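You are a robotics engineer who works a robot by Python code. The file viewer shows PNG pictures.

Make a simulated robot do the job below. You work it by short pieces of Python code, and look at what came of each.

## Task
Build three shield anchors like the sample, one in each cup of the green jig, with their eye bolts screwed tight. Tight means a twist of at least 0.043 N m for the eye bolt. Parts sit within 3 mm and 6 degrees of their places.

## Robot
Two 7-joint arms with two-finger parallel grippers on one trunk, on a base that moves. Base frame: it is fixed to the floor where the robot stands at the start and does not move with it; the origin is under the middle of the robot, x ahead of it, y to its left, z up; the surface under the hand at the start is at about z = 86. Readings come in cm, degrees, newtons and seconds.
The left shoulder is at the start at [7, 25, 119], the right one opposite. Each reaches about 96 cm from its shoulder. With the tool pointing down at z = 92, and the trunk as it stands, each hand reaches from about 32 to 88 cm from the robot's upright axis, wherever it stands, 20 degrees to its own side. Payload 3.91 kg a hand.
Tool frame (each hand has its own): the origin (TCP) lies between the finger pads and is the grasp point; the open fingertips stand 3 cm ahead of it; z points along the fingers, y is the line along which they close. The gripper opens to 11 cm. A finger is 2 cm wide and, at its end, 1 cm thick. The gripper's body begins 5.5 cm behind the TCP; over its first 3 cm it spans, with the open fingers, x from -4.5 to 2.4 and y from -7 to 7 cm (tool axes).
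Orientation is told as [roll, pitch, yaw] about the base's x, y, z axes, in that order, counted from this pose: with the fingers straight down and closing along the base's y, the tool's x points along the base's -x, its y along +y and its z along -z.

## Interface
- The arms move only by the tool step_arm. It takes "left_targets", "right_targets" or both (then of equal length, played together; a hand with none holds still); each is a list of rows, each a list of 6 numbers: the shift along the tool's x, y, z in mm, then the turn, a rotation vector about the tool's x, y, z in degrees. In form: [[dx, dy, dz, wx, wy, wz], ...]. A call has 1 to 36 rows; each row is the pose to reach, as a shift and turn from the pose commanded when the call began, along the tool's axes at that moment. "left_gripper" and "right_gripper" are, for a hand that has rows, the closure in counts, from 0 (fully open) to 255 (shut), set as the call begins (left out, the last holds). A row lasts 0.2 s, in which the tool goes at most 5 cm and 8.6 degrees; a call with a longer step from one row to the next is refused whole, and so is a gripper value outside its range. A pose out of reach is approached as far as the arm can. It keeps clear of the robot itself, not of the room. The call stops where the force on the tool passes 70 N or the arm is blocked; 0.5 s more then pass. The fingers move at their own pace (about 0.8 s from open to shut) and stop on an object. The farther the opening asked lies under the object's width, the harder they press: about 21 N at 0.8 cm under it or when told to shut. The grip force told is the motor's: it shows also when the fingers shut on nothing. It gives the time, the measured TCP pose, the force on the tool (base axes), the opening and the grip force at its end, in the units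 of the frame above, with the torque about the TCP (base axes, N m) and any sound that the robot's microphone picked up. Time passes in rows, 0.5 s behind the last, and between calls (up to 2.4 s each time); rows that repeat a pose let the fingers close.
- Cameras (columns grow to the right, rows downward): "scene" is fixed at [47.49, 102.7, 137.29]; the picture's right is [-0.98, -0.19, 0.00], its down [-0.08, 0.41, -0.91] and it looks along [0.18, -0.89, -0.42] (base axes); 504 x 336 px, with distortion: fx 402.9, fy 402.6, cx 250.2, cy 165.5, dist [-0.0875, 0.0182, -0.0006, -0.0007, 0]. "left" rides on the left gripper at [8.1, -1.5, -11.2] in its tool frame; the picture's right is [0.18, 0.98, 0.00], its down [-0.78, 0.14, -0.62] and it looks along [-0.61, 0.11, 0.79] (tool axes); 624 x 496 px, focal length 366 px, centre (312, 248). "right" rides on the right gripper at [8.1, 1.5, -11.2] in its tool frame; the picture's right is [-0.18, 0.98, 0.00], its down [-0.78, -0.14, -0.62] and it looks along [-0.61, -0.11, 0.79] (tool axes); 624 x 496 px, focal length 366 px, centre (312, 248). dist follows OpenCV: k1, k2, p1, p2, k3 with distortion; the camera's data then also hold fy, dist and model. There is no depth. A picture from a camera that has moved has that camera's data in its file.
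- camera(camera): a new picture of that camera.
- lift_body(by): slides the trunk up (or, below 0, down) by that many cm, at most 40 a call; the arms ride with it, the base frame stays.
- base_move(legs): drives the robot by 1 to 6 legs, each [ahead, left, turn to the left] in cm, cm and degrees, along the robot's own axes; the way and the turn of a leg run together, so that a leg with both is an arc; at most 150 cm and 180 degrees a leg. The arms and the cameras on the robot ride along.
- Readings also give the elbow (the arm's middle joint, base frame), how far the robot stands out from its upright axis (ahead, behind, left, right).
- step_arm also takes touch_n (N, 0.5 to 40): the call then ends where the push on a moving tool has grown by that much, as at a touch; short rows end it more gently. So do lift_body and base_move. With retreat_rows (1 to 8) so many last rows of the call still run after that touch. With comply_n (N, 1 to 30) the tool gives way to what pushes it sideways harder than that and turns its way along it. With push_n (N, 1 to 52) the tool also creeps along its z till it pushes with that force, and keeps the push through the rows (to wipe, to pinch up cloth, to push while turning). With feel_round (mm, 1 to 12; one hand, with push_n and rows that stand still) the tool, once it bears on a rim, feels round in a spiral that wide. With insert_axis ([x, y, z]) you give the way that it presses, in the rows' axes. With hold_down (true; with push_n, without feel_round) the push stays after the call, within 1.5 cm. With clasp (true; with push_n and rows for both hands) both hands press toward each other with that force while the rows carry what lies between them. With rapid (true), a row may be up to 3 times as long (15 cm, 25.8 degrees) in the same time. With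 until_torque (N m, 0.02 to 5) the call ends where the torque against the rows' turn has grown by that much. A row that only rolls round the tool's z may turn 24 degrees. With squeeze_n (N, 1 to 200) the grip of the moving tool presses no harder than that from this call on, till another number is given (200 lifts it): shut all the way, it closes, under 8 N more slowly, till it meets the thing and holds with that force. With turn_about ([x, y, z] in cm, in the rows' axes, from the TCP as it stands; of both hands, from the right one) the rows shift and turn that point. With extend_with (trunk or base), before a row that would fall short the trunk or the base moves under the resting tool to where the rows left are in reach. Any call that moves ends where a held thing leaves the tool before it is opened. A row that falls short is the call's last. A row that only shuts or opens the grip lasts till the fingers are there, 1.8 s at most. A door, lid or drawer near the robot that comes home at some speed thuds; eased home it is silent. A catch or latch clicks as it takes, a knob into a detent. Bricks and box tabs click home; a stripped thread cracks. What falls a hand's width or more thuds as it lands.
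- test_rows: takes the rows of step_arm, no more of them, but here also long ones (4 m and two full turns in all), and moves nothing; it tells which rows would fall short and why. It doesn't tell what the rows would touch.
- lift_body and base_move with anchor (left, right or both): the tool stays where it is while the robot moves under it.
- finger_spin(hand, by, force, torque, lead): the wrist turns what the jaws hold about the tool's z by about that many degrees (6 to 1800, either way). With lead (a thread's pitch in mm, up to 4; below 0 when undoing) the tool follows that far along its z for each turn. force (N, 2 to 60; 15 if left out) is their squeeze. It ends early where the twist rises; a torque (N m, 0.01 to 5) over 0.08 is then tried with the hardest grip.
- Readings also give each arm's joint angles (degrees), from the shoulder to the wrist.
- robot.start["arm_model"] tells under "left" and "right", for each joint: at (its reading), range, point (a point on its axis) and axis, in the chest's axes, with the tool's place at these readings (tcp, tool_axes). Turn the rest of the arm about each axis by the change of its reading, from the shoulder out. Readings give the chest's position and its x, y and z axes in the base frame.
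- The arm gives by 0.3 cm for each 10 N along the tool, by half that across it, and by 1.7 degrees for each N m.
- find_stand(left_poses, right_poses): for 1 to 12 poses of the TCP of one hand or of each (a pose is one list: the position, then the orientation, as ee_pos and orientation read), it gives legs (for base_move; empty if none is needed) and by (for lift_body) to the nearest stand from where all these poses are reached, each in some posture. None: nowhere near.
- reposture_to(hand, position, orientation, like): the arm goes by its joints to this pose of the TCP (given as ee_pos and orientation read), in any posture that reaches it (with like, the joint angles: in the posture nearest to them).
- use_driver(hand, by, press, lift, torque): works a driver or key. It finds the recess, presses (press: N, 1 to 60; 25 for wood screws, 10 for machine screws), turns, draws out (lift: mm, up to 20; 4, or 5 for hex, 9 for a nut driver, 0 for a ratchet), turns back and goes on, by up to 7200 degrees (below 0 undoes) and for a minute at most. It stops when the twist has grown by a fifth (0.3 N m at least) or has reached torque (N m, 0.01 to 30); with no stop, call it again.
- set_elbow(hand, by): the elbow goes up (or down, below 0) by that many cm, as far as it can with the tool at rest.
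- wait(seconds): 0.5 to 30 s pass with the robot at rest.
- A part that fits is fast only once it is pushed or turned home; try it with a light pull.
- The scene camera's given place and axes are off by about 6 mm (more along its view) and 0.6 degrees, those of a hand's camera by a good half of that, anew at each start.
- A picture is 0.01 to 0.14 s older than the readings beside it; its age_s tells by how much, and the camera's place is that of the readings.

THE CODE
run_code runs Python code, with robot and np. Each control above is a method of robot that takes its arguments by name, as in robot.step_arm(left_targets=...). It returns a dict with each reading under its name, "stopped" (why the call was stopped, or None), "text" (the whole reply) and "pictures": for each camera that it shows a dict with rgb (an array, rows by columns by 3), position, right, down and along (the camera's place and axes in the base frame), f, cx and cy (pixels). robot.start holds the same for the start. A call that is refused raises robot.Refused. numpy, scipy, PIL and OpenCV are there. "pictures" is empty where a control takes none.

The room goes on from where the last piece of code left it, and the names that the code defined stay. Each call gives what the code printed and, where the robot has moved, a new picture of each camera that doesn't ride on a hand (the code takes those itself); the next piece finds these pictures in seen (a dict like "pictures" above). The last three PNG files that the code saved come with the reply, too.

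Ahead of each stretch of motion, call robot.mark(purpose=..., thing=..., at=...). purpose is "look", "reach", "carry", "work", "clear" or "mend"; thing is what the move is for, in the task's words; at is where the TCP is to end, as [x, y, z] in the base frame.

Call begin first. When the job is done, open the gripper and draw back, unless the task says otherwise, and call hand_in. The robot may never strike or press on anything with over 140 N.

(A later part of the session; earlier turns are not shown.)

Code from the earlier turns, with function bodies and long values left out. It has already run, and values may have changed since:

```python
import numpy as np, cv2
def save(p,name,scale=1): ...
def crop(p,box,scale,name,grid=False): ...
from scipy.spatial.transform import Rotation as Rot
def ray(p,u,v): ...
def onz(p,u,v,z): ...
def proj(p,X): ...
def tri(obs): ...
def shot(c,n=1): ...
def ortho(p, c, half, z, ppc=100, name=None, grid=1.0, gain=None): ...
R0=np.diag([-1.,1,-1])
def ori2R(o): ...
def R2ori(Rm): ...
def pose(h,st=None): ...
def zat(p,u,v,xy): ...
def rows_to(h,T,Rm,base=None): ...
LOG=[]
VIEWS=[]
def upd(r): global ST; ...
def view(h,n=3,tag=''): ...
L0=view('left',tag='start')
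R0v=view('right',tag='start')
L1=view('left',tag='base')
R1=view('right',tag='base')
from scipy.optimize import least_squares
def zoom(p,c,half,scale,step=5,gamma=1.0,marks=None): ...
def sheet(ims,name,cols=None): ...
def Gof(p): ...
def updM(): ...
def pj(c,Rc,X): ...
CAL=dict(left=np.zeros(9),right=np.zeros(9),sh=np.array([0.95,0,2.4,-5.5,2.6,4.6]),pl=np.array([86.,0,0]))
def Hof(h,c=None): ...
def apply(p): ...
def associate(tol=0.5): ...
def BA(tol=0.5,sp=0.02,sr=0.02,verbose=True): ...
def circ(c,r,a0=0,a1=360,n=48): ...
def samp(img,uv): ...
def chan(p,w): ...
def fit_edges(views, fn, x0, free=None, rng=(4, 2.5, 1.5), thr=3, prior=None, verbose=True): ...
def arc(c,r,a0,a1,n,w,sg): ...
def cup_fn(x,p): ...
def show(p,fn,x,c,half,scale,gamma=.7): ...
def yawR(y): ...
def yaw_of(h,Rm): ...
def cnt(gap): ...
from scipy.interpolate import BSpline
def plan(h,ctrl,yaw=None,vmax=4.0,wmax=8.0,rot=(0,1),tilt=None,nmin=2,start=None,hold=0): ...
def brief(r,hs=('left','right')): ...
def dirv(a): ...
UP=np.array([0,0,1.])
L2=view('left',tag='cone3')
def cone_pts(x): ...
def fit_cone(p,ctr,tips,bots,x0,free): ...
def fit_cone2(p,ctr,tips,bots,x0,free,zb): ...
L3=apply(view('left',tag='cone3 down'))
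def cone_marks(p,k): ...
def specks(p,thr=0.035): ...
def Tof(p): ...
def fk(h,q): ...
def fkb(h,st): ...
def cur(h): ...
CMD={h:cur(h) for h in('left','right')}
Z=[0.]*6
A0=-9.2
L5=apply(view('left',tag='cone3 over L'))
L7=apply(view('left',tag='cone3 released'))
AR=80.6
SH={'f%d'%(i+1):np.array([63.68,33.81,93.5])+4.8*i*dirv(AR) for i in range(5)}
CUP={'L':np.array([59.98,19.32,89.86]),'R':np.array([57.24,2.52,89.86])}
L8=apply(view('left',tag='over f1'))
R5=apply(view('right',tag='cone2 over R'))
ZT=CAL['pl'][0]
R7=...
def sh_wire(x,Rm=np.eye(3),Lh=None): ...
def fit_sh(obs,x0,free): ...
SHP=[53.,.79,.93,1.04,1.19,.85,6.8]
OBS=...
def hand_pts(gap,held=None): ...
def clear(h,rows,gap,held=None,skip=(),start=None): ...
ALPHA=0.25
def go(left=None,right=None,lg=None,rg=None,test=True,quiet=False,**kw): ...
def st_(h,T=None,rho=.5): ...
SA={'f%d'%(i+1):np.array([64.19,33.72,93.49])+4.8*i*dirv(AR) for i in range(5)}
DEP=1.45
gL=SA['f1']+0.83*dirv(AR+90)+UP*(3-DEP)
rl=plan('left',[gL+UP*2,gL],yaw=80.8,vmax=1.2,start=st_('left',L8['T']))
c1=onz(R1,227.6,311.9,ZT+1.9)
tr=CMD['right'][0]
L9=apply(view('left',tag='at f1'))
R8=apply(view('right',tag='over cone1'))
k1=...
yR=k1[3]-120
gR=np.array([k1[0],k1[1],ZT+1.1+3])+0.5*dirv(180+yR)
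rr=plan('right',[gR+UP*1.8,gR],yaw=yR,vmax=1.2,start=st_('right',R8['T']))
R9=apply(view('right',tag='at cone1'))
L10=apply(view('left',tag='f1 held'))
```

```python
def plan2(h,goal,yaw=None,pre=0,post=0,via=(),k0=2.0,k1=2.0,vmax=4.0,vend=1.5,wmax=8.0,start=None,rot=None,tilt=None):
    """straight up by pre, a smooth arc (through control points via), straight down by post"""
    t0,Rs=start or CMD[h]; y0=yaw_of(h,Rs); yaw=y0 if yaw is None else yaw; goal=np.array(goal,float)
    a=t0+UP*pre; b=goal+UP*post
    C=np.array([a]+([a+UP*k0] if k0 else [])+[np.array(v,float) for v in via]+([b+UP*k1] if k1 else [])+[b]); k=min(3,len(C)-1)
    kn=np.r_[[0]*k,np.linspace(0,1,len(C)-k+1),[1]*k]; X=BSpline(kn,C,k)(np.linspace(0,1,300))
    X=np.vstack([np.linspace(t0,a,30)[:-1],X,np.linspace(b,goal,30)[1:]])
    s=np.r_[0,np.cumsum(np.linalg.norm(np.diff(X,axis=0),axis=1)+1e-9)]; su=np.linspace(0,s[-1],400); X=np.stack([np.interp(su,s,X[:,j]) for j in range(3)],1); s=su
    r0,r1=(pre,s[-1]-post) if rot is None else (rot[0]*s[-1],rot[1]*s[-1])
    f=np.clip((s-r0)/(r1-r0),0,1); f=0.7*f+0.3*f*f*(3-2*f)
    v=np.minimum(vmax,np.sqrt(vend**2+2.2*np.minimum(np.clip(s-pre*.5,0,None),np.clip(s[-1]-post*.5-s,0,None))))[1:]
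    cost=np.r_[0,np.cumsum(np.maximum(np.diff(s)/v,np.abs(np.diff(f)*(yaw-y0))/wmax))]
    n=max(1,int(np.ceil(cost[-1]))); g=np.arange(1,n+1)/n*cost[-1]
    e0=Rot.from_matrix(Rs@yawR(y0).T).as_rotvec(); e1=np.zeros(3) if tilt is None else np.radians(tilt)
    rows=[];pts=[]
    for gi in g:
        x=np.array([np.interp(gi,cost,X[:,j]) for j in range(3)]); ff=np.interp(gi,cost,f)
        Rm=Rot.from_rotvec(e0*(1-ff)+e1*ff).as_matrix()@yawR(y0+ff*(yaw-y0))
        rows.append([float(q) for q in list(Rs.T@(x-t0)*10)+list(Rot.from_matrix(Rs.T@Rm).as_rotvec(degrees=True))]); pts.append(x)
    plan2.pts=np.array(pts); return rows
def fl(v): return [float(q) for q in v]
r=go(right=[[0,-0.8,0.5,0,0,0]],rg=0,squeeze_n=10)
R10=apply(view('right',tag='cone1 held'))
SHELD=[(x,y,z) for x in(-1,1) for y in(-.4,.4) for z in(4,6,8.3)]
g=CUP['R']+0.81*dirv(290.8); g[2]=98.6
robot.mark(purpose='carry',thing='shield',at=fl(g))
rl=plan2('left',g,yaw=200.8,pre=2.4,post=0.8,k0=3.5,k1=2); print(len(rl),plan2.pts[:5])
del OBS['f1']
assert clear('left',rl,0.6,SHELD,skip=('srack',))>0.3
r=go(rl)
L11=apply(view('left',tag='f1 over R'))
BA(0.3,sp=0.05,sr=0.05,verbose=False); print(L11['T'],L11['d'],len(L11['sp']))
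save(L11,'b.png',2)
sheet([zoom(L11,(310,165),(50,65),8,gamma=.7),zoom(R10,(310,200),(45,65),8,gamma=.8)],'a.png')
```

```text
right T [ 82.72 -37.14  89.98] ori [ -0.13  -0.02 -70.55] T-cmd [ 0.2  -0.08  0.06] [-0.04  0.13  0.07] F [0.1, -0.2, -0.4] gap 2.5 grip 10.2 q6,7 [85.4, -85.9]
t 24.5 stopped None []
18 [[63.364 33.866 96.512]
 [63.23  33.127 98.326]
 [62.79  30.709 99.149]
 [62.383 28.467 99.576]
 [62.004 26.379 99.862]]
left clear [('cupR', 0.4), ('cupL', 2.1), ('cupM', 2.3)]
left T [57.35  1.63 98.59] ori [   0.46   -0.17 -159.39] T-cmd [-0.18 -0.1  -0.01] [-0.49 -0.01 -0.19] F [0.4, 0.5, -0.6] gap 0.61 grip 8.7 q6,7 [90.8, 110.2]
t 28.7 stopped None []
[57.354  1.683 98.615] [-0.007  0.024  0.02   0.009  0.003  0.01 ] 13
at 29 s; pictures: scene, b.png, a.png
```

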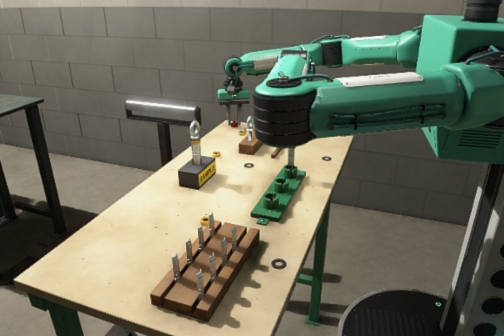

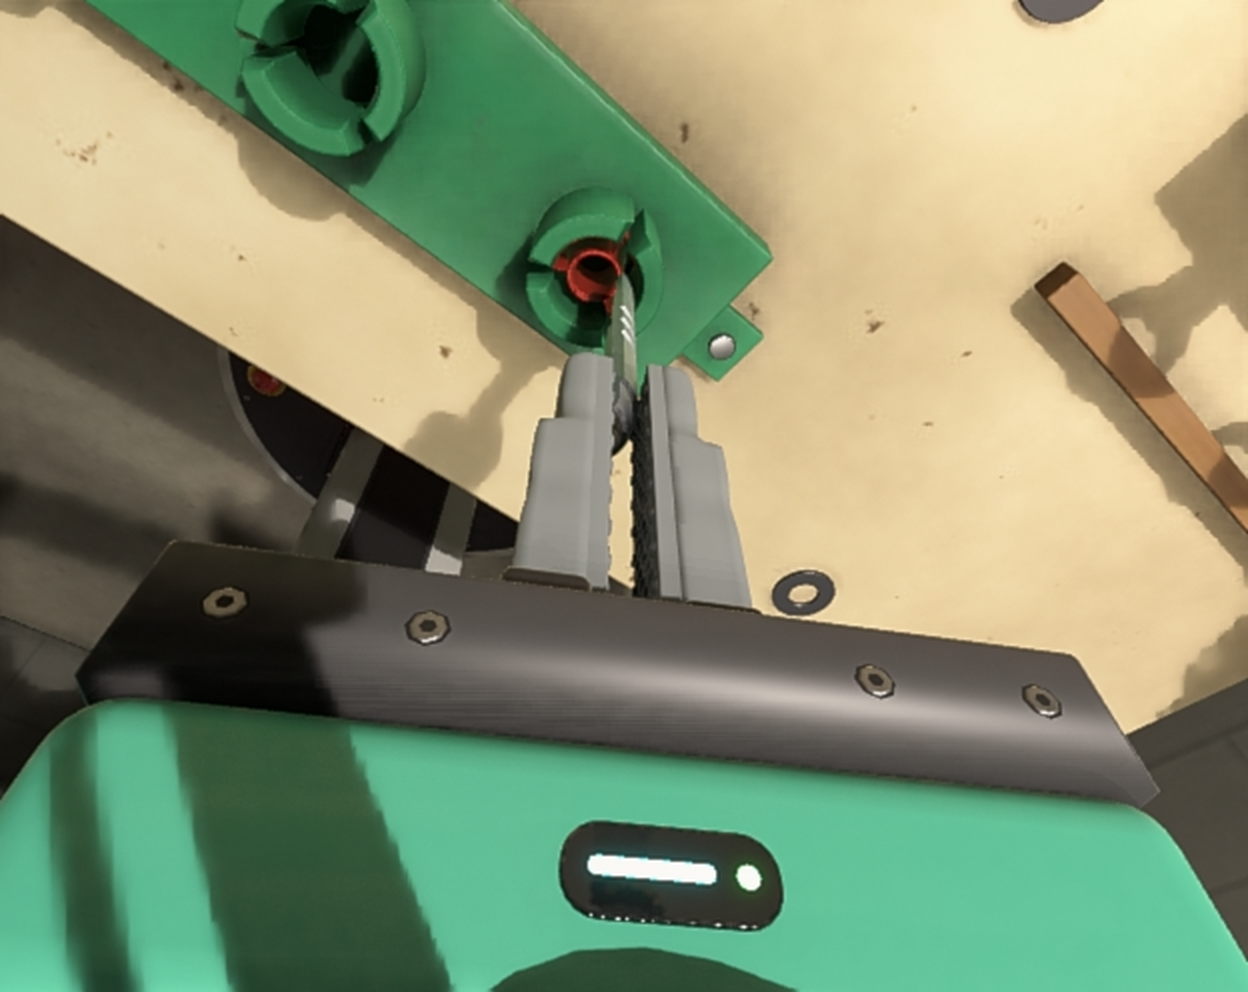

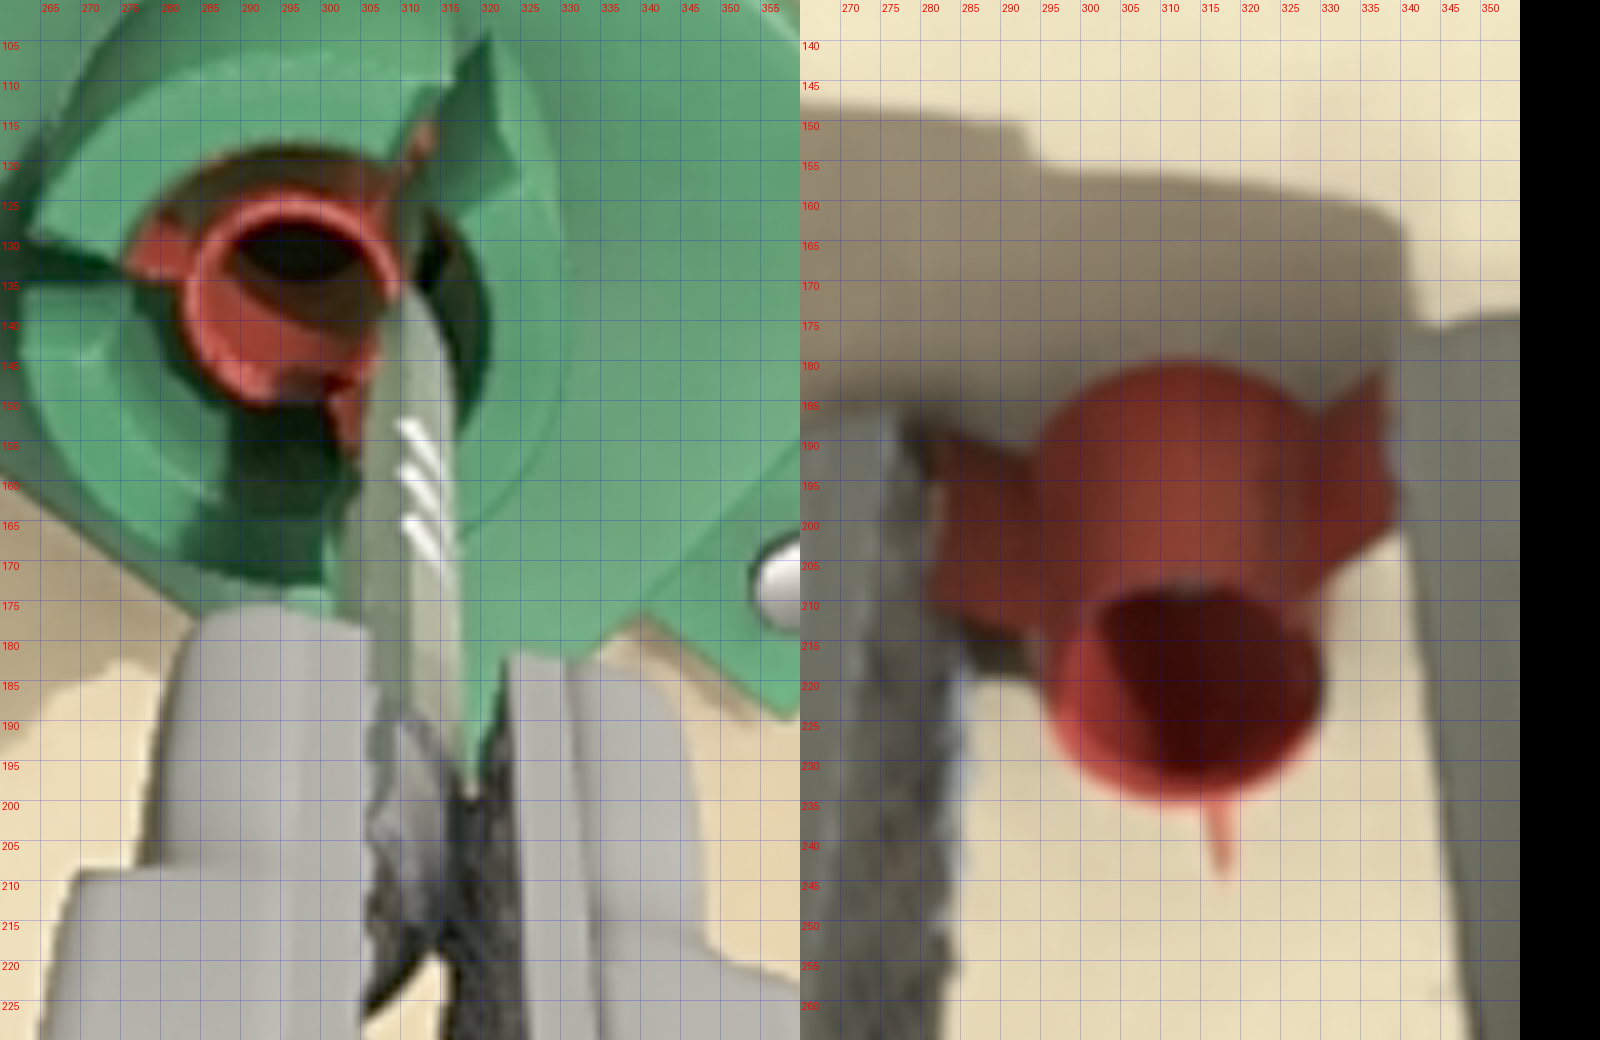

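```python
xf=fit_sh([(L8,0,-1,(305.2,172)),(L8,1,-1,(307.3,170.8)),(L8,0,0,(300.8,195.3)),(L8,1,0,(303,197.2)),(L8,3,-1,(311,159.3)),(L8,3,None,(317.6,172)),(L8,1,None,(312.6,181)),(L8,0,None,(309.7,181)),
     (L0,'mid',-1,(510,138.2)),(L0,'mid',0,(523.2,143.3)),(L1,'mid',-1,(582.5,5.3)),(L1,'mid',0,(597.2,13.2)),(L9,3,-1,(311.8,188.3)),(L9,3,None,(319,204))],[*SA['f1'],170.8,*SHP],[0,1,2,3])
print('in tool',L10['RT'].T@(xf[:3]-L10['T']),L9['RT'].T@(xf[:3]-L9['T']))
def held_wire(p,v):
    # v: axis x,y,z of the top in the tool frame, tilt about tool x, about tool y, length ; convex side toward +y of the tool
    Rl=Rot.from_rotvec([v[3],v[4],0],degrees=True).as_matrix()@R0
    W=sh_wire([0,0,0,90,*SHP[:6],v[5]]); piv=np.array([0,.83,-1.2])
    return [p['T']+(np.array(v[:3])+R0@piv+(w-piv)@Rl.T)@p['RT'].T for w in W]
v=np.array([*(L10['RT'].T@(xf[:3]-L10['T'])),0,0,6.8]); 
def fit_held(p,obs,v,free):
    v=np.array(v,float)
    def res(z):
        y=v.copy();y[free]=z;W=held_wire(p,y); r=[]
        for k,e,uv in obs:
            q=proj(p,W[k])
            if e is None:
                q=np.concatenate([np.linspace(a,b,30) for a,b in zip(q[:-1],q[1:])]); r.append([np.linalg.norm(q-uv,axis=1).min()])
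            else: r.append(q[e]-uv)
        return np.concatenate(r)
    s=least_squares(res,v[free]); v[free]=s.x; print('held',v,np.round(s.fun,1)); return v
v=fit_held(L11,[(4,-1,(310.6,135.4)),(3,-1,(311.3,188.2)),(4,None,(315.7,145))],v,[1,3,5])
x=fit_edges([L11],cup_fn,[*CUP['R'],A0,1.41,1.96,14.3],free=[0,1])
W=held_wire(L11,v); ax=L11['T']+L11['RT']@np.array([v[0],v[1]-np.radians(v[3])*(v[5]-1.2),v[2]+v[5]]); print('axis bottom',ax,'cup',x[:3],'off',x[:3]-ax,'tool',L11['RT'].T@(x[:3]-ax))
cn=onz(L11,296.3,137.7,89.05); print('cone',cn)
tg=sh_wire([x[0],x[1],ax[2]+v[5],290.8,*SHP[:6],v[5]])
sheet([zoom(L11,(305,150),(35,50),11,gamma=.7,marks=[proj(L11,w) for w in W]+[(proj(L11,tg[4]),(255,255,0,255))]+[(proj(L11,a[0]),(0,255,255,255)) for a in cup_fn(x,L11)]),zoom(shot('scene',3),(290,165),(20,28),19)],'a.png')
```

```text
[ 64.194  33.688  93.468 171.23   53.      0.79    0.93    1.04    1.19    0.85    6.8  ] [-0.   0.2  0.  -0.5  0.3 -0.1 -0.5  0.2  0.3 -0.2  0.1  0.   0.   0.3  0.  -0.3 -0.3  0.   0.4  0.1 -0.2 -0.1  0.3  0.1]
in tool [-0.088 -0.804  1.533] [-0.079 -0.814  1.497]
held [-0.088 -0.844  1.533  0.359  0.     6.872] [ 0.  -0.  -0.   0.2  0. ]
fit [57.273  2.481 89.87  -9.2    1.41   1.96  14.3  ] n 97 med 0.41
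axis bottom [56.963  2.405 90.204] cup [57.273  2.481 89.87 ] off [ 0.31   0.076 -0.334] tool [0.318 0.036 0.334]
cone [57.159  2.489 89.05 ]
at 29 s; pictures: a.png
```

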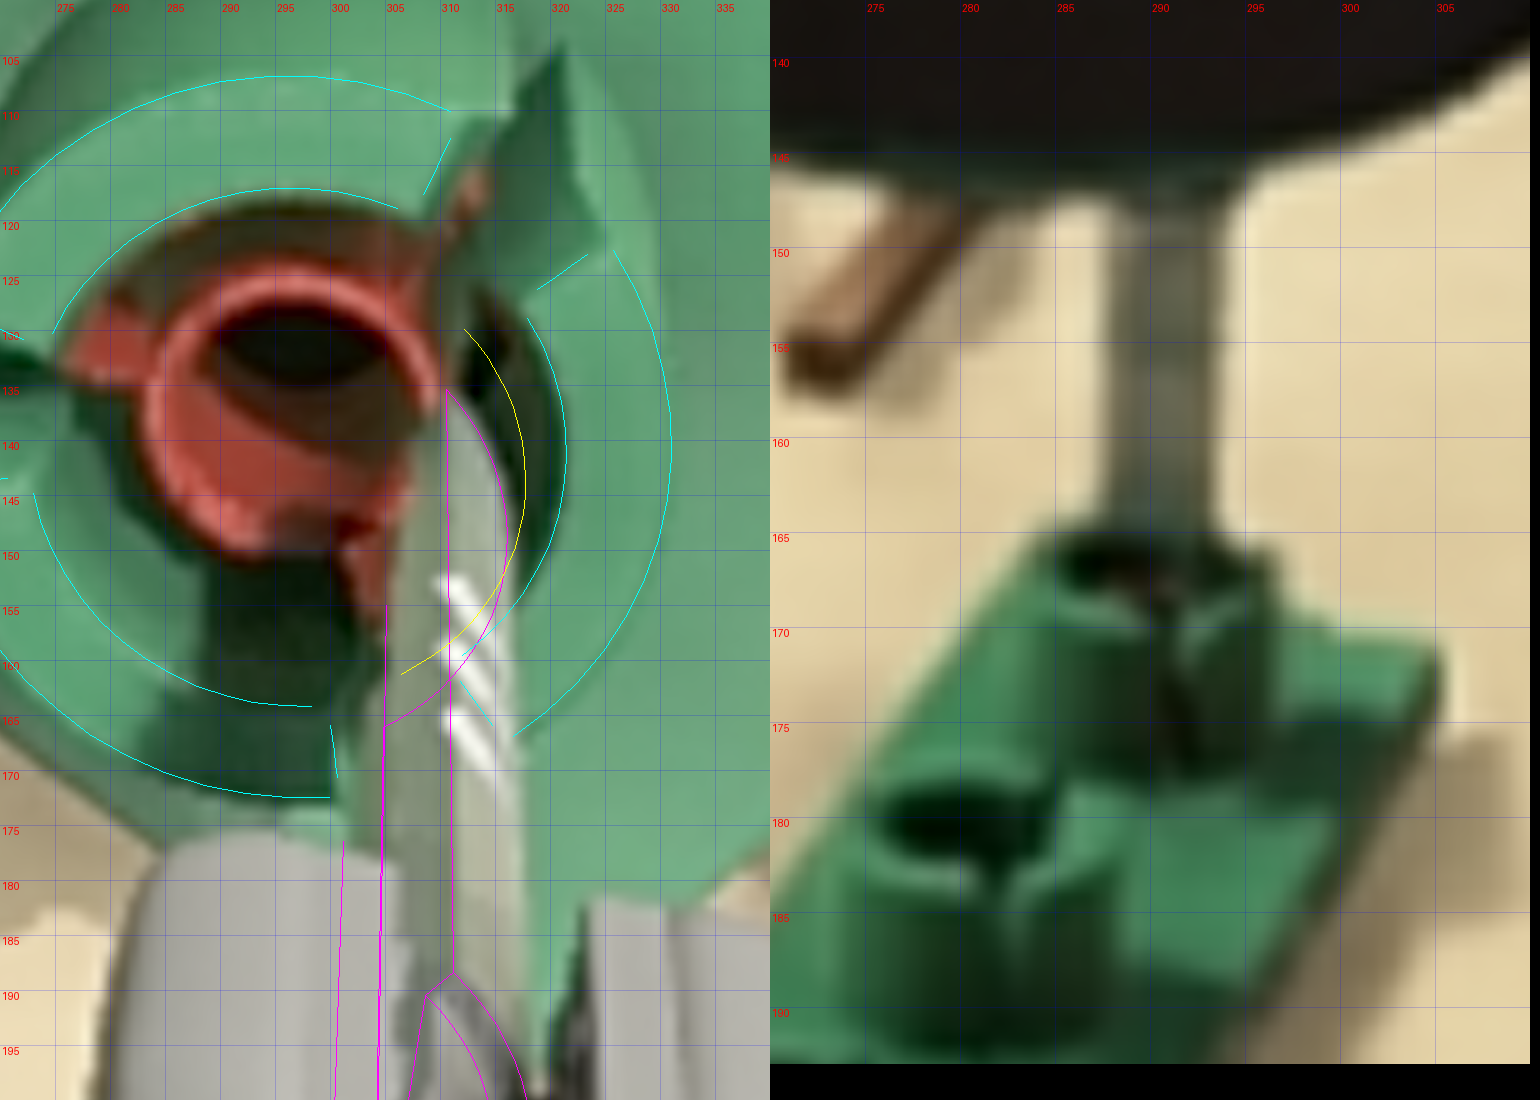

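```python
SHP[6]=6.87
def sh_goal(cup,yaw,v,inward=0.03):
    b=np.array([v[0],v[1]-np.radians(v[3])*(v[5]-1.2)+inward,0]); b[0]+=np.radians(v[4])*(v[5]-1.2)
    return np.array(cup)-yawR(yaw)@b
g=sh_goal(CUP['R'],200.8,v); g[2]=87.0+v[2]+v[5]; print(g)
st=st_('left',L11['T']); mid=g.copy(); mid[2]=st[0][2]-.1
robot.mark(purpose='carry',thing='shield',at=fl(g))
def lin(h,pts,start,yaw=None,tilt=None):
    t0,Rs=start; Rm=Rs if yaw is None else yawR(yaw)
    if tilt is not None: Rm=Rot.from_rotvec(tilt,degrees=True).as_matrix()@Rm
    w=Rot.from_matrix(Rs.T@Rm).as_rotvec(degrees=True)
    return [fl(Rs.T@(np.array(q)-t0)*10)+fl(w) for q in pts]
pts=[mid]+list(np.linspace(mid,g,9)[1:])
r=go(lin('left',pts,st,200.8),touch_n=2.5)
L12=apply(view('left',tag='f1 in R'))
print(r['text'])
sheet([zoom(L12,(305,175),(45,55),10,gamma=.7,marks=[proj(L12,w) for w in held_wire(L12,v)]),zoom(shot('scene',3),(290,165),(14,28),19)],'a.png')
```

```text
[57.624  1.728 95.405]
left T [57.67  1.73 95.77] ori [   0.4    -0.22 -159.47] T-cmd [-0.02 -0.01  0.38] [-0.45  0.07 -0.27] F [-0.8, 0.6, -0.7] gap 0.61 grip 9.1 q6,7 [88.3, 109.5]
t 31.2 stopped stopped in row 9 (left hand): the force on the tool changed by as much as was asked; the commanded pose now lies on the row's line, as far along as the tool got ["stopped in row 9 (left hand): the force on the tool changed by as much as was asked; the commanded pose now lies on the row's line, as far along as the tool got"]
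time: 31.2
left_ee_pos: [57.7, 1.71, 95.78]
left_orientation: [0.4, -0.2, -159.5]
left_force: [-0.8, 0.6, -0.7]
left_ft_torque: [-0.01, -0.03, 0.0]
left_finger_gap: 0.61
left_grasp_force: 9.1
left_joint angles: [85.2, 23.2, -91.2, 111.9, -95.4, 88.3, 109.5]
left_elbow: [54.55, 38.74, 115.81]
right_ee_pos: [82.51, -37.23, 89.96]
right_orientation: [-0.1, 0.0, -70.5]
right_force: [-0.1, 0.9, 1.2]
right_ft_torque: [-0.01, -0.02, -0.03]
right_finger_gap: 2.49
right_grasp_force: 9.5
right_joint angles: [77.8, 41.3, -83.2, 65.1, -97.9, 85.0, -86.0]
right_elbow: [47.91, -50.35, 112.92]
left joints allow a turn about the tool's z of: [280.0, -60.0]
trunk travel left (down, up): [-62.7, 31.3]
robot x, y, heading: [10.18, -0.24, -0.1]
stands out: [78.8, 29.0, 45.1, 57.3]
chest position: [10.59, -0.19, 119.11]
chest axes: [[1.0, -0.0012, -0.0043], [0.0012, 1.0, 0.0009], [0.0043, -0.0009, 1.0]]
stopped in row 9 (left hand): the force on the tool changed by as much as was asked; the commanded pose now lies on the row's line, as far along as the tool got
at 31 s; pictures: scene, a.png
```

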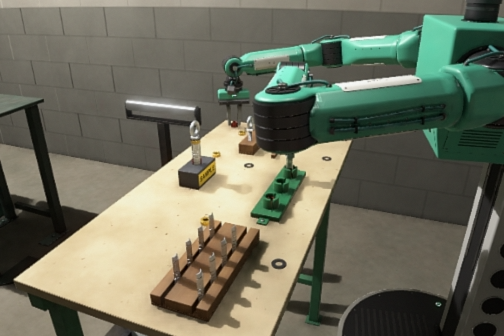

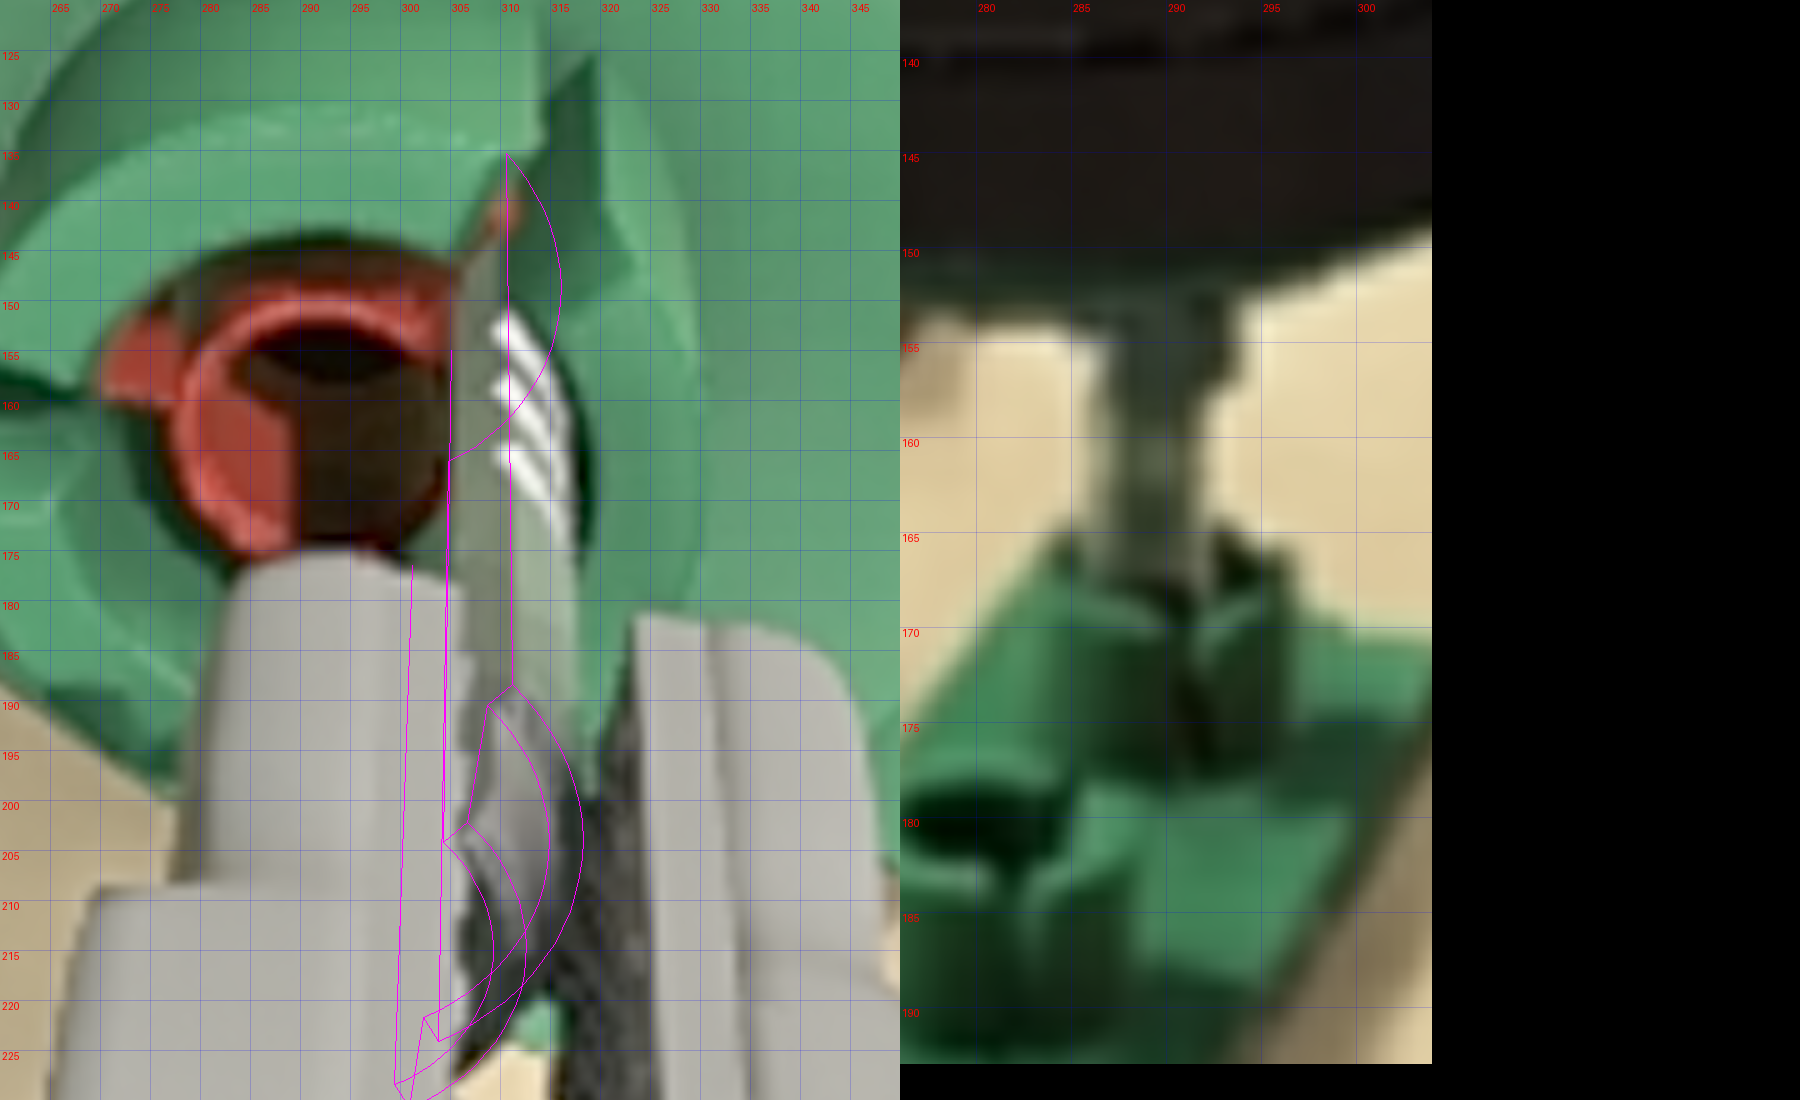

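```python
robot.mark(purpose='clear',thing='shield',at=fl(CMD['left'][0]))
r=go([Z],lg=2.0)
L13=apply(view('left',tag='f1 released'))
x=fit_edges([L13],cup_fn,[*CUP['R'],A0,1.41,1.96,14.3],free=[0,1])
tg=sh_wire([x[0],x[1],87.12+6.87,290.8,*SHP])
sheet([zoom(L13,(305,180),(40,55),10,gamma=.7),zoom(L13,(305,180),(40,55),10,gamma=.7,step=0,marks=[proj(L13,w) for w in tg])],'a.png')
```

```text
left T [57.68  1.76 95.71] ori [  -0.07   -0.12 -159.46] T-cmd [ 0.    0.02 -0.06] [0.48 0.07 0.01] F [-0.2, 0.0, 0.6] gap 2.02 grip 0.1 q6,7 [88.7, 109.5]
t 32.4 stopped None []
fit [57.322  2.489 89.87  -9.2    1.41   1.96  14.3  ] n 79 med 0.51
at 32 s; pictures: scene, a.png
```

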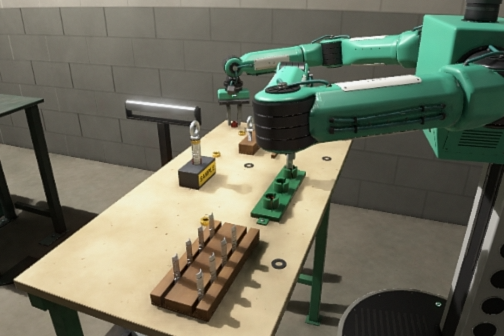

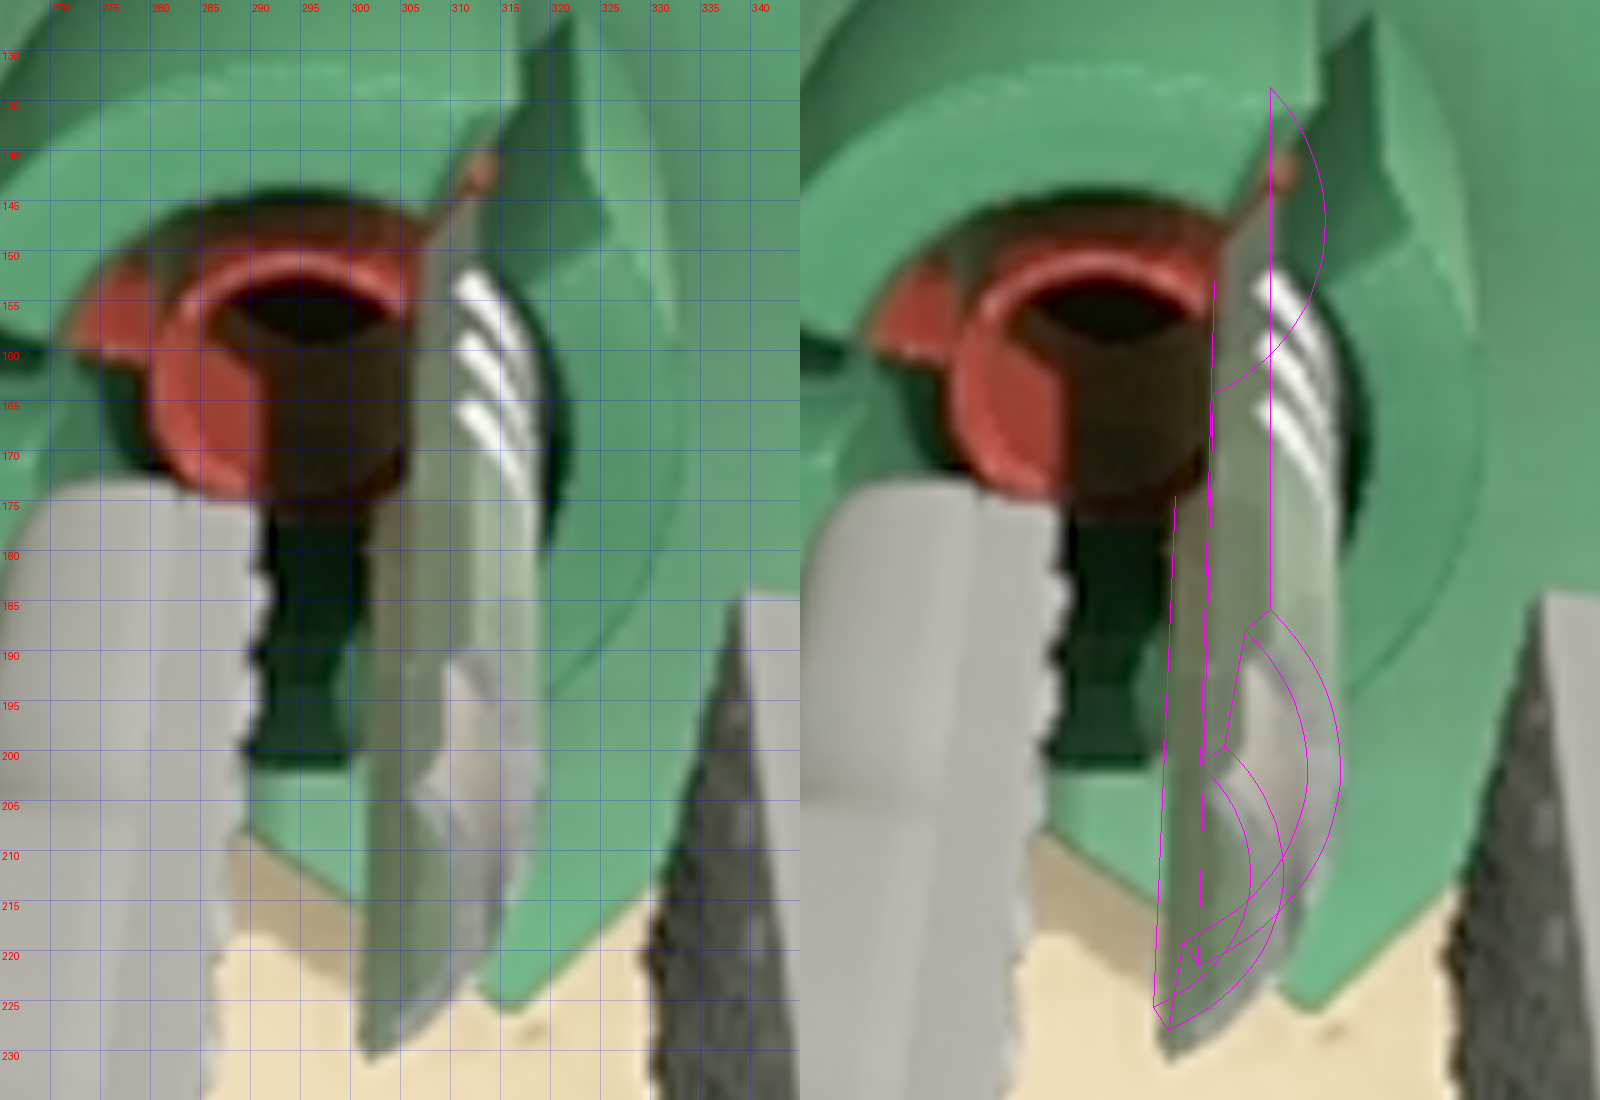

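```python
CMD['left']=(np.array([57.69,1.75,95.72]),yawR(200.7))
def go(left=None,right=None,lg=None,rg=None,test=True,quiet=False,**kw):
    a={}; n=max(len(left or []),len(right or []))
    if left: a['left_targets']=left+[left[-1]]*(n-len(left))
    if right: a['right_targets']=right+[right[-1]]*(n-len(right))
    if test:
        tx=robot.test_rows(**a)['text']
        if 'every row is in reach' not in tx or 'short' in tx: raise RuntimeError(tx)
    if lg is not None: a['left_gripper']=cnt(lg)
    if rg is not None: a['right_gripper']=cnt(rg)
    r=upd(robot.step_arm(**a,**kw)); hs=[h for h in('left','right') if h+'_targets' in a]
    for h in hs:
        t,Rm=CMD[h]; w=np.array(a[h+'_targets'][-1]); t,Rm=t+Rm@w[:3]/10,Rm@Rot.from_rotvec(w[3:],degrees=True).as_matrix()
        T,RT=cur(h); e=T-t; eo=Rot.from_matrix(RT@Rm.T).as_rotvec(degrees=True)
        if np.linalg.norm(e[:2])>0.5 or np.linalg.norm(eo)>1.5: CMD[h]=(T,RT); print('  CMD reset')
        else:
            t=t+ALPHA*e
            if r['stopped'] or 'push_n' in kw or abs(e[2])>0.5: t[2]=T[2]
            CMD[h]=(t,Rot.from_rotvec(eo*0.12,degrees=True).as_matrix()@Rm)
        LOG[-1][h+'_e']=(e,eo)
        if not quiet: print(h,'T',np.round(T,2),'ori',np.round(R2ori(RT),2),'T-cmd',np.round(e,2),np.round(eo,2),'F',r[h+'_force'],'gap',r[h+'_finger_gap'],'grip',r[h+'_grasp_force'],'q6,7',r[h+'_joint angles'][5:])
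    known=('time','left_','right_','trunk','robot x','stands','chest','left joints allow','right joints allow','stopped in')
    ex=[l for l in r['text'].split('\n') if not l.startswith(known)]
    if not quiet or r['stopped'] or ex: print('t',r['time'],'stopped',(r['stopped'] or '')[:90],ex)
    return r
k1h=fit_cone2(R10,(313.2,220.5),[(317.8,245.5)],[(282.3,188),(337.3,180)],k1,[0,1,3],ZT)
vc=R10['RT'].T@(k1h[:3]-R10['T']); print(vc,k1h[3]-R2ori(R10['RT'])[2])
OBS['inR']=(*CUP['R'][:2],1.3,94.0)
yR=A0-(k1h[3]-R2ori(R10['RT'])[2]-120)
gR=CUP['M']-yawR(yR)@[vc[0],vc[1],0]+UP*4.7
rr=plan2('right',gR,yaw=yR,pre=1.5,post=1.2,k0=19,k1=8,via=[[70,-12,108]],vmax=4.2)
CHELD=[(x,y,4.2) for x in(-1.8,1.) for y in(-1.3,1.3)]
print(len(rr)); assert clear('right',rr,2.5,CHELD,skip=('cupM',))>1
SA['f1']=xf[:3]; SA['b1']=np.array([70.52,35.10,93.47])
gL=SA['b1']+0.83*dirv(170.8)+UP*(3+0.6)
rl=plan2('left',gL,yaw=80.8,pre=2.0,post=0.8,k0=2,k1=2); print(len(rl)); assert clear('left',rl,2.0,skip=('inR','b1'))>1
robot.mark(purpose='carry',thing='cone nut',at=fl(gR))
r=go(rl,rr)
L14=apply(view('left',tag='over b1')); R11=apply(view('right',tag='cone1 over M'))
BA(0.3,sp=0.05,sr=0.05); ZT=CAL['pl'][0]
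x=fit_edges([R11],cup_fn,[*CUP['M'],A0,1.38,1.98,13],free=[0,1])
sheet([zoom(R11,(310,190),(55,60),7,step=10,marks=[proj(R11,a[0]) for a in cup_fn(x,R11)]),zoom(L14,(310,170),(30,45),10,gamma=.8,marks=[proj(L14,w) for w in sh_wire([*SA['b1'],170.8,*SHP])])],'a.png'); save(R11,'b.png',2)
```

```text
[ 82.792 -37.592  87.685  49.015   0.8     1.445  -0.001   1.8  ] [-0.6 -1.   0.   0.2  0.7  0.5 -0.1  0.3]
[-0.475 -0.047  2.276] 119.5486514081131
20
right clear [('inR', 4.2), ('bolt2', 4.3), ('cupL', 4.6)]
18
left clear [('b2', 3.0), ('cupR', 3.2), ('f2', 3.3)]
left T [69.62 34.99 97.1 ] ori [ 0.11  0.22 80.76] T-cmd [-0.09 -0.25  0.03] [-0.2   0.14 -0.04] F [-0.1, 0.1, -0.2] gap 2.02 grip 0.1 q6,7 [87.3, -58.1]
right T [58.14 11.07 94.57] ori [-0.03  0.31 -8.87] T-cmd [-0.    0.04  0.  ] [ 0.02  0.31 -0.12] F [-0.3, -0.1, 0.2] gap 2.49 grip 9.2 q6,7 [91.4, -79.9]
t 37.6 stopped  []
tracks 60 obs 271 rms px 0.24429603125725685 median 0.0437021111533653 fing 0.24023397314946365 scr 0.09661018417124476
L [ 0.407 -0.083 -0.288 -0.324  0.142 -0.073  0.031 -0.027 -0.006] 
  +- [0.029 0.027 0.106 0.059 0.043 0.037 0.035 0.023 0.098]
R [ 0.104 -0.036  0.326 -0.245  0.296 -0.116  0.009  0.01  -0.009] 
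  +- [0.038 0.036 0.106 0.067 0.051 0.038 0.041 0.031 0.098]
sh [ 0.963  0.149  2.377 -6.381  2.503  4.561] pl [85.891  0.     0.   ] +- 0.10617630430521421
max d [0.075 0.05  0.095 0.026 0.022 0.06 ]
fit [58.667 10.888 89.865 -9.2    1.38   1.98  13.   ] n 38 med 0.51
at 38 s; pictures: scene, a.png, b.png
```

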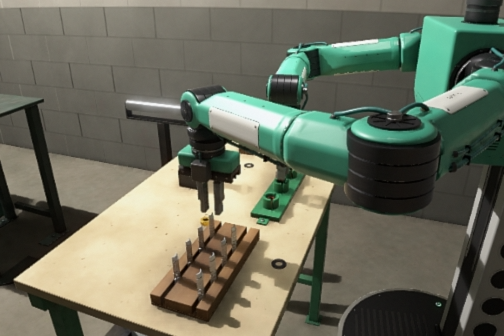

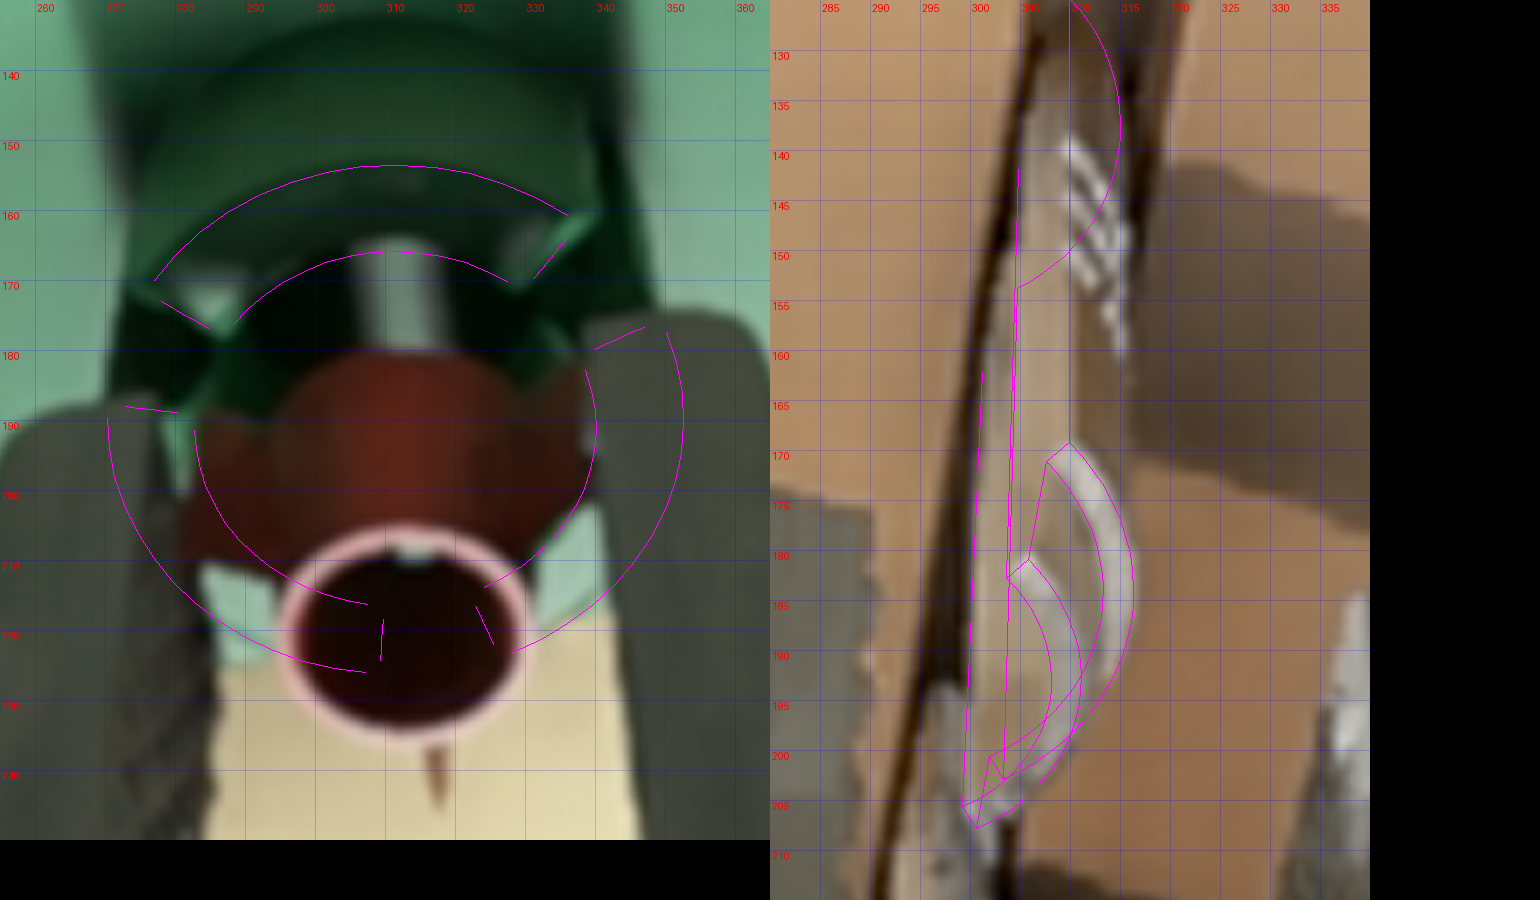

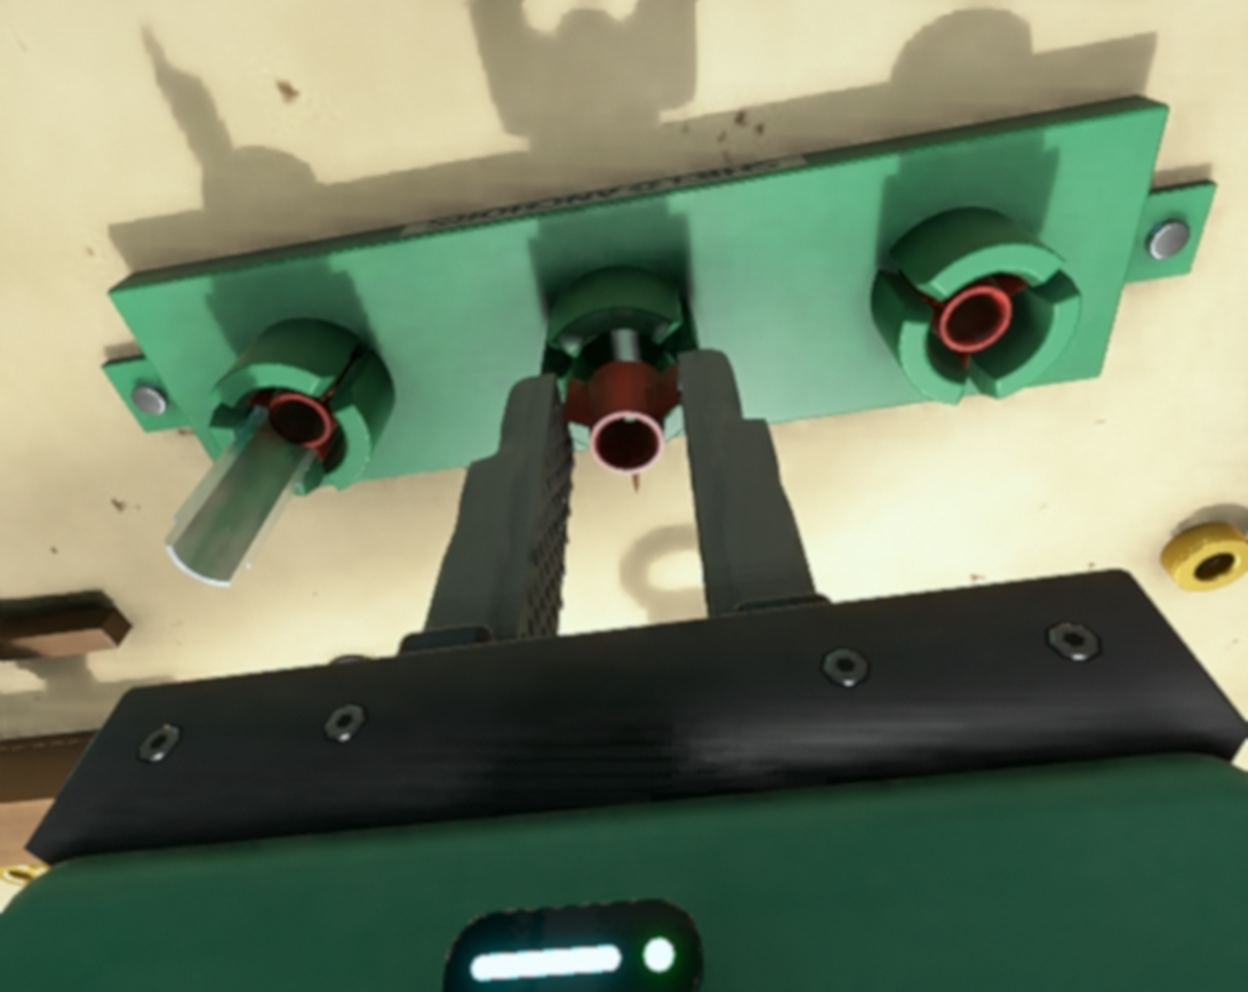

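```python
def resid_report(th=0.6):
    bad=[]
    for k,t in enumerate(BA.tr):
        X=np.r_[BA.map[k],CAL['pl'][0]]
        for a in t:
            e=np.linalg.norm(proj(VIEWS[a[0]],X)[0]-a[1:3])
            if e>th: bad.append((a[0],round(a[1]),round(a[2]),round(e,1),k))
    return bad
bad=resid_report(); print(bad)
def prune(th=0.8):
    for i,u,v_,e,k in resid_report(th): VIEWS[i]['sp']=[s for s in VIEWS[i]['sp'] if abs(s[0]-u)>.6 or abs(s[1]-v_)>.6]
prune(); BA(0.2,sp=0.05,sr=0.05); ZT=CAL['pl'][0]
def cupfit(views,k,free=(0,1),**kw): return fit_edges(views,cup_fn,[*CUP[k],A0,1.39,1.97,13.6],free=list(free),**kw)
a=cupfit([R11],'L',range(7)); b=cupfit([R11],'R',(0,1))
xL=cupfit([L0,L2,L3,L5,L7,R11],'L',range(7)); xR=cupfit([R0v,R1,R5,R7,L11,R11],'R',range(7))
CUP['L'],CUP['R']=xL[:3],xR[:3]; CUP['M']=(CUP['L']+CUP['R'])/2; print(CUP,np.linalg.norm(CUP['L']-CUP['R']))
o,d=ray(R11,312.5,220.8); cc=o+d*((R11['T'][2]-2.27)-o[2])/d[2]; vc=R11['RT'].T@(cc-R11['T']); print('cone in tool',vc,'T',R11['T'])
g=CUP['M']-yawR(yR)@[vc[0],vc[1],0]; g[2]=89.87+3.17; print(g)
st=st_('right',R11['T']); mid=g.copy(); mid[2]=st[0][2]-.2
robot.mark(purpose='carry',thing='cone nut',at=fl(g))
r=go(right=lin('right',np.linspace(mid,g,4),st,yR),touch_n=4)
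R12=apply(view('right',tag='cone1 in M'))
ims=[zoom(R12,(310,200),(55,60),6,step=10,gamma=.5)]
sheet(ims,'a.png')
```

```text
[(15, 101, 15, np.float64(3.8), 50), (16, 97, 9, np.float64(3.6), 50), (22, 190, 200, np.float64(0.7), 51)]
tracks 59 obs 269 rms px 0.08161260741697626 median 0.041092345301507294 fing 0.24091620565380578 scr 0.09631013880600453
L [ 0.406 -0.081 -0.287 -0.322  0.139 -0.074  0.031 -0.026 -0.006] 
  +- [0.029 0.026 0.106 0.059 0.043 0.037 0.035 0.023 0.098]
R [ 0.104 -0.035  0.327 -0.246  0.296 -0.117  0.009  0.012 -0.009] 
  +- [0.037 0.036 0.106 0.067 0.051 0.038 0.041 0.031 0.098]
sh [ 0.963  0.149  2.378 -6.382  2.503  4.56 ] pl [85.89  0.    0.  ] +- 0.10616300818838183
max d [0.08  0.05  0.07  0.021 0.024 0.059]
fit [ 50.246  13.63  105.628  -9.257 -10.363  -0.027  13.844] n 14 med 0.06
fit [57.26   2.472 89.87  -9.2    1.39   1.97  13.6  ] n 79 med 0.22
fit [60.007 19.251 89.835 -9.176  1.416  1.952 14.281] n 556 med 0.27
fit [57.272  2.468 89.861 -8.938  1.393  1.979 13.44 ] n 498 med 0.27
{'L': array([60.007, 19.251, 89.835]), 'R': array([57.272,  2.468, 89.861]), 'M': array([58.639, 10.86 , 89.848])} 17.003487274746035
cone in tool [-0.534 -0.063  2.267] T [58.194 11.065 94.556]
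[58.122 11.002 93.04 ]
right T [58.14 10.89 93.03] ori [-0.02  0.28 -8.87] T-cmd [ 0.04 -0.1  -0.01] [ 0.02  0.28 -0.12] F [0.1, 0.1, -0.1] gap 2.49 grip 9.8 q6,7 [90.4, -80.0]
t 38.7 stopped  []
at 39 s; pictures: scene, a.png
```

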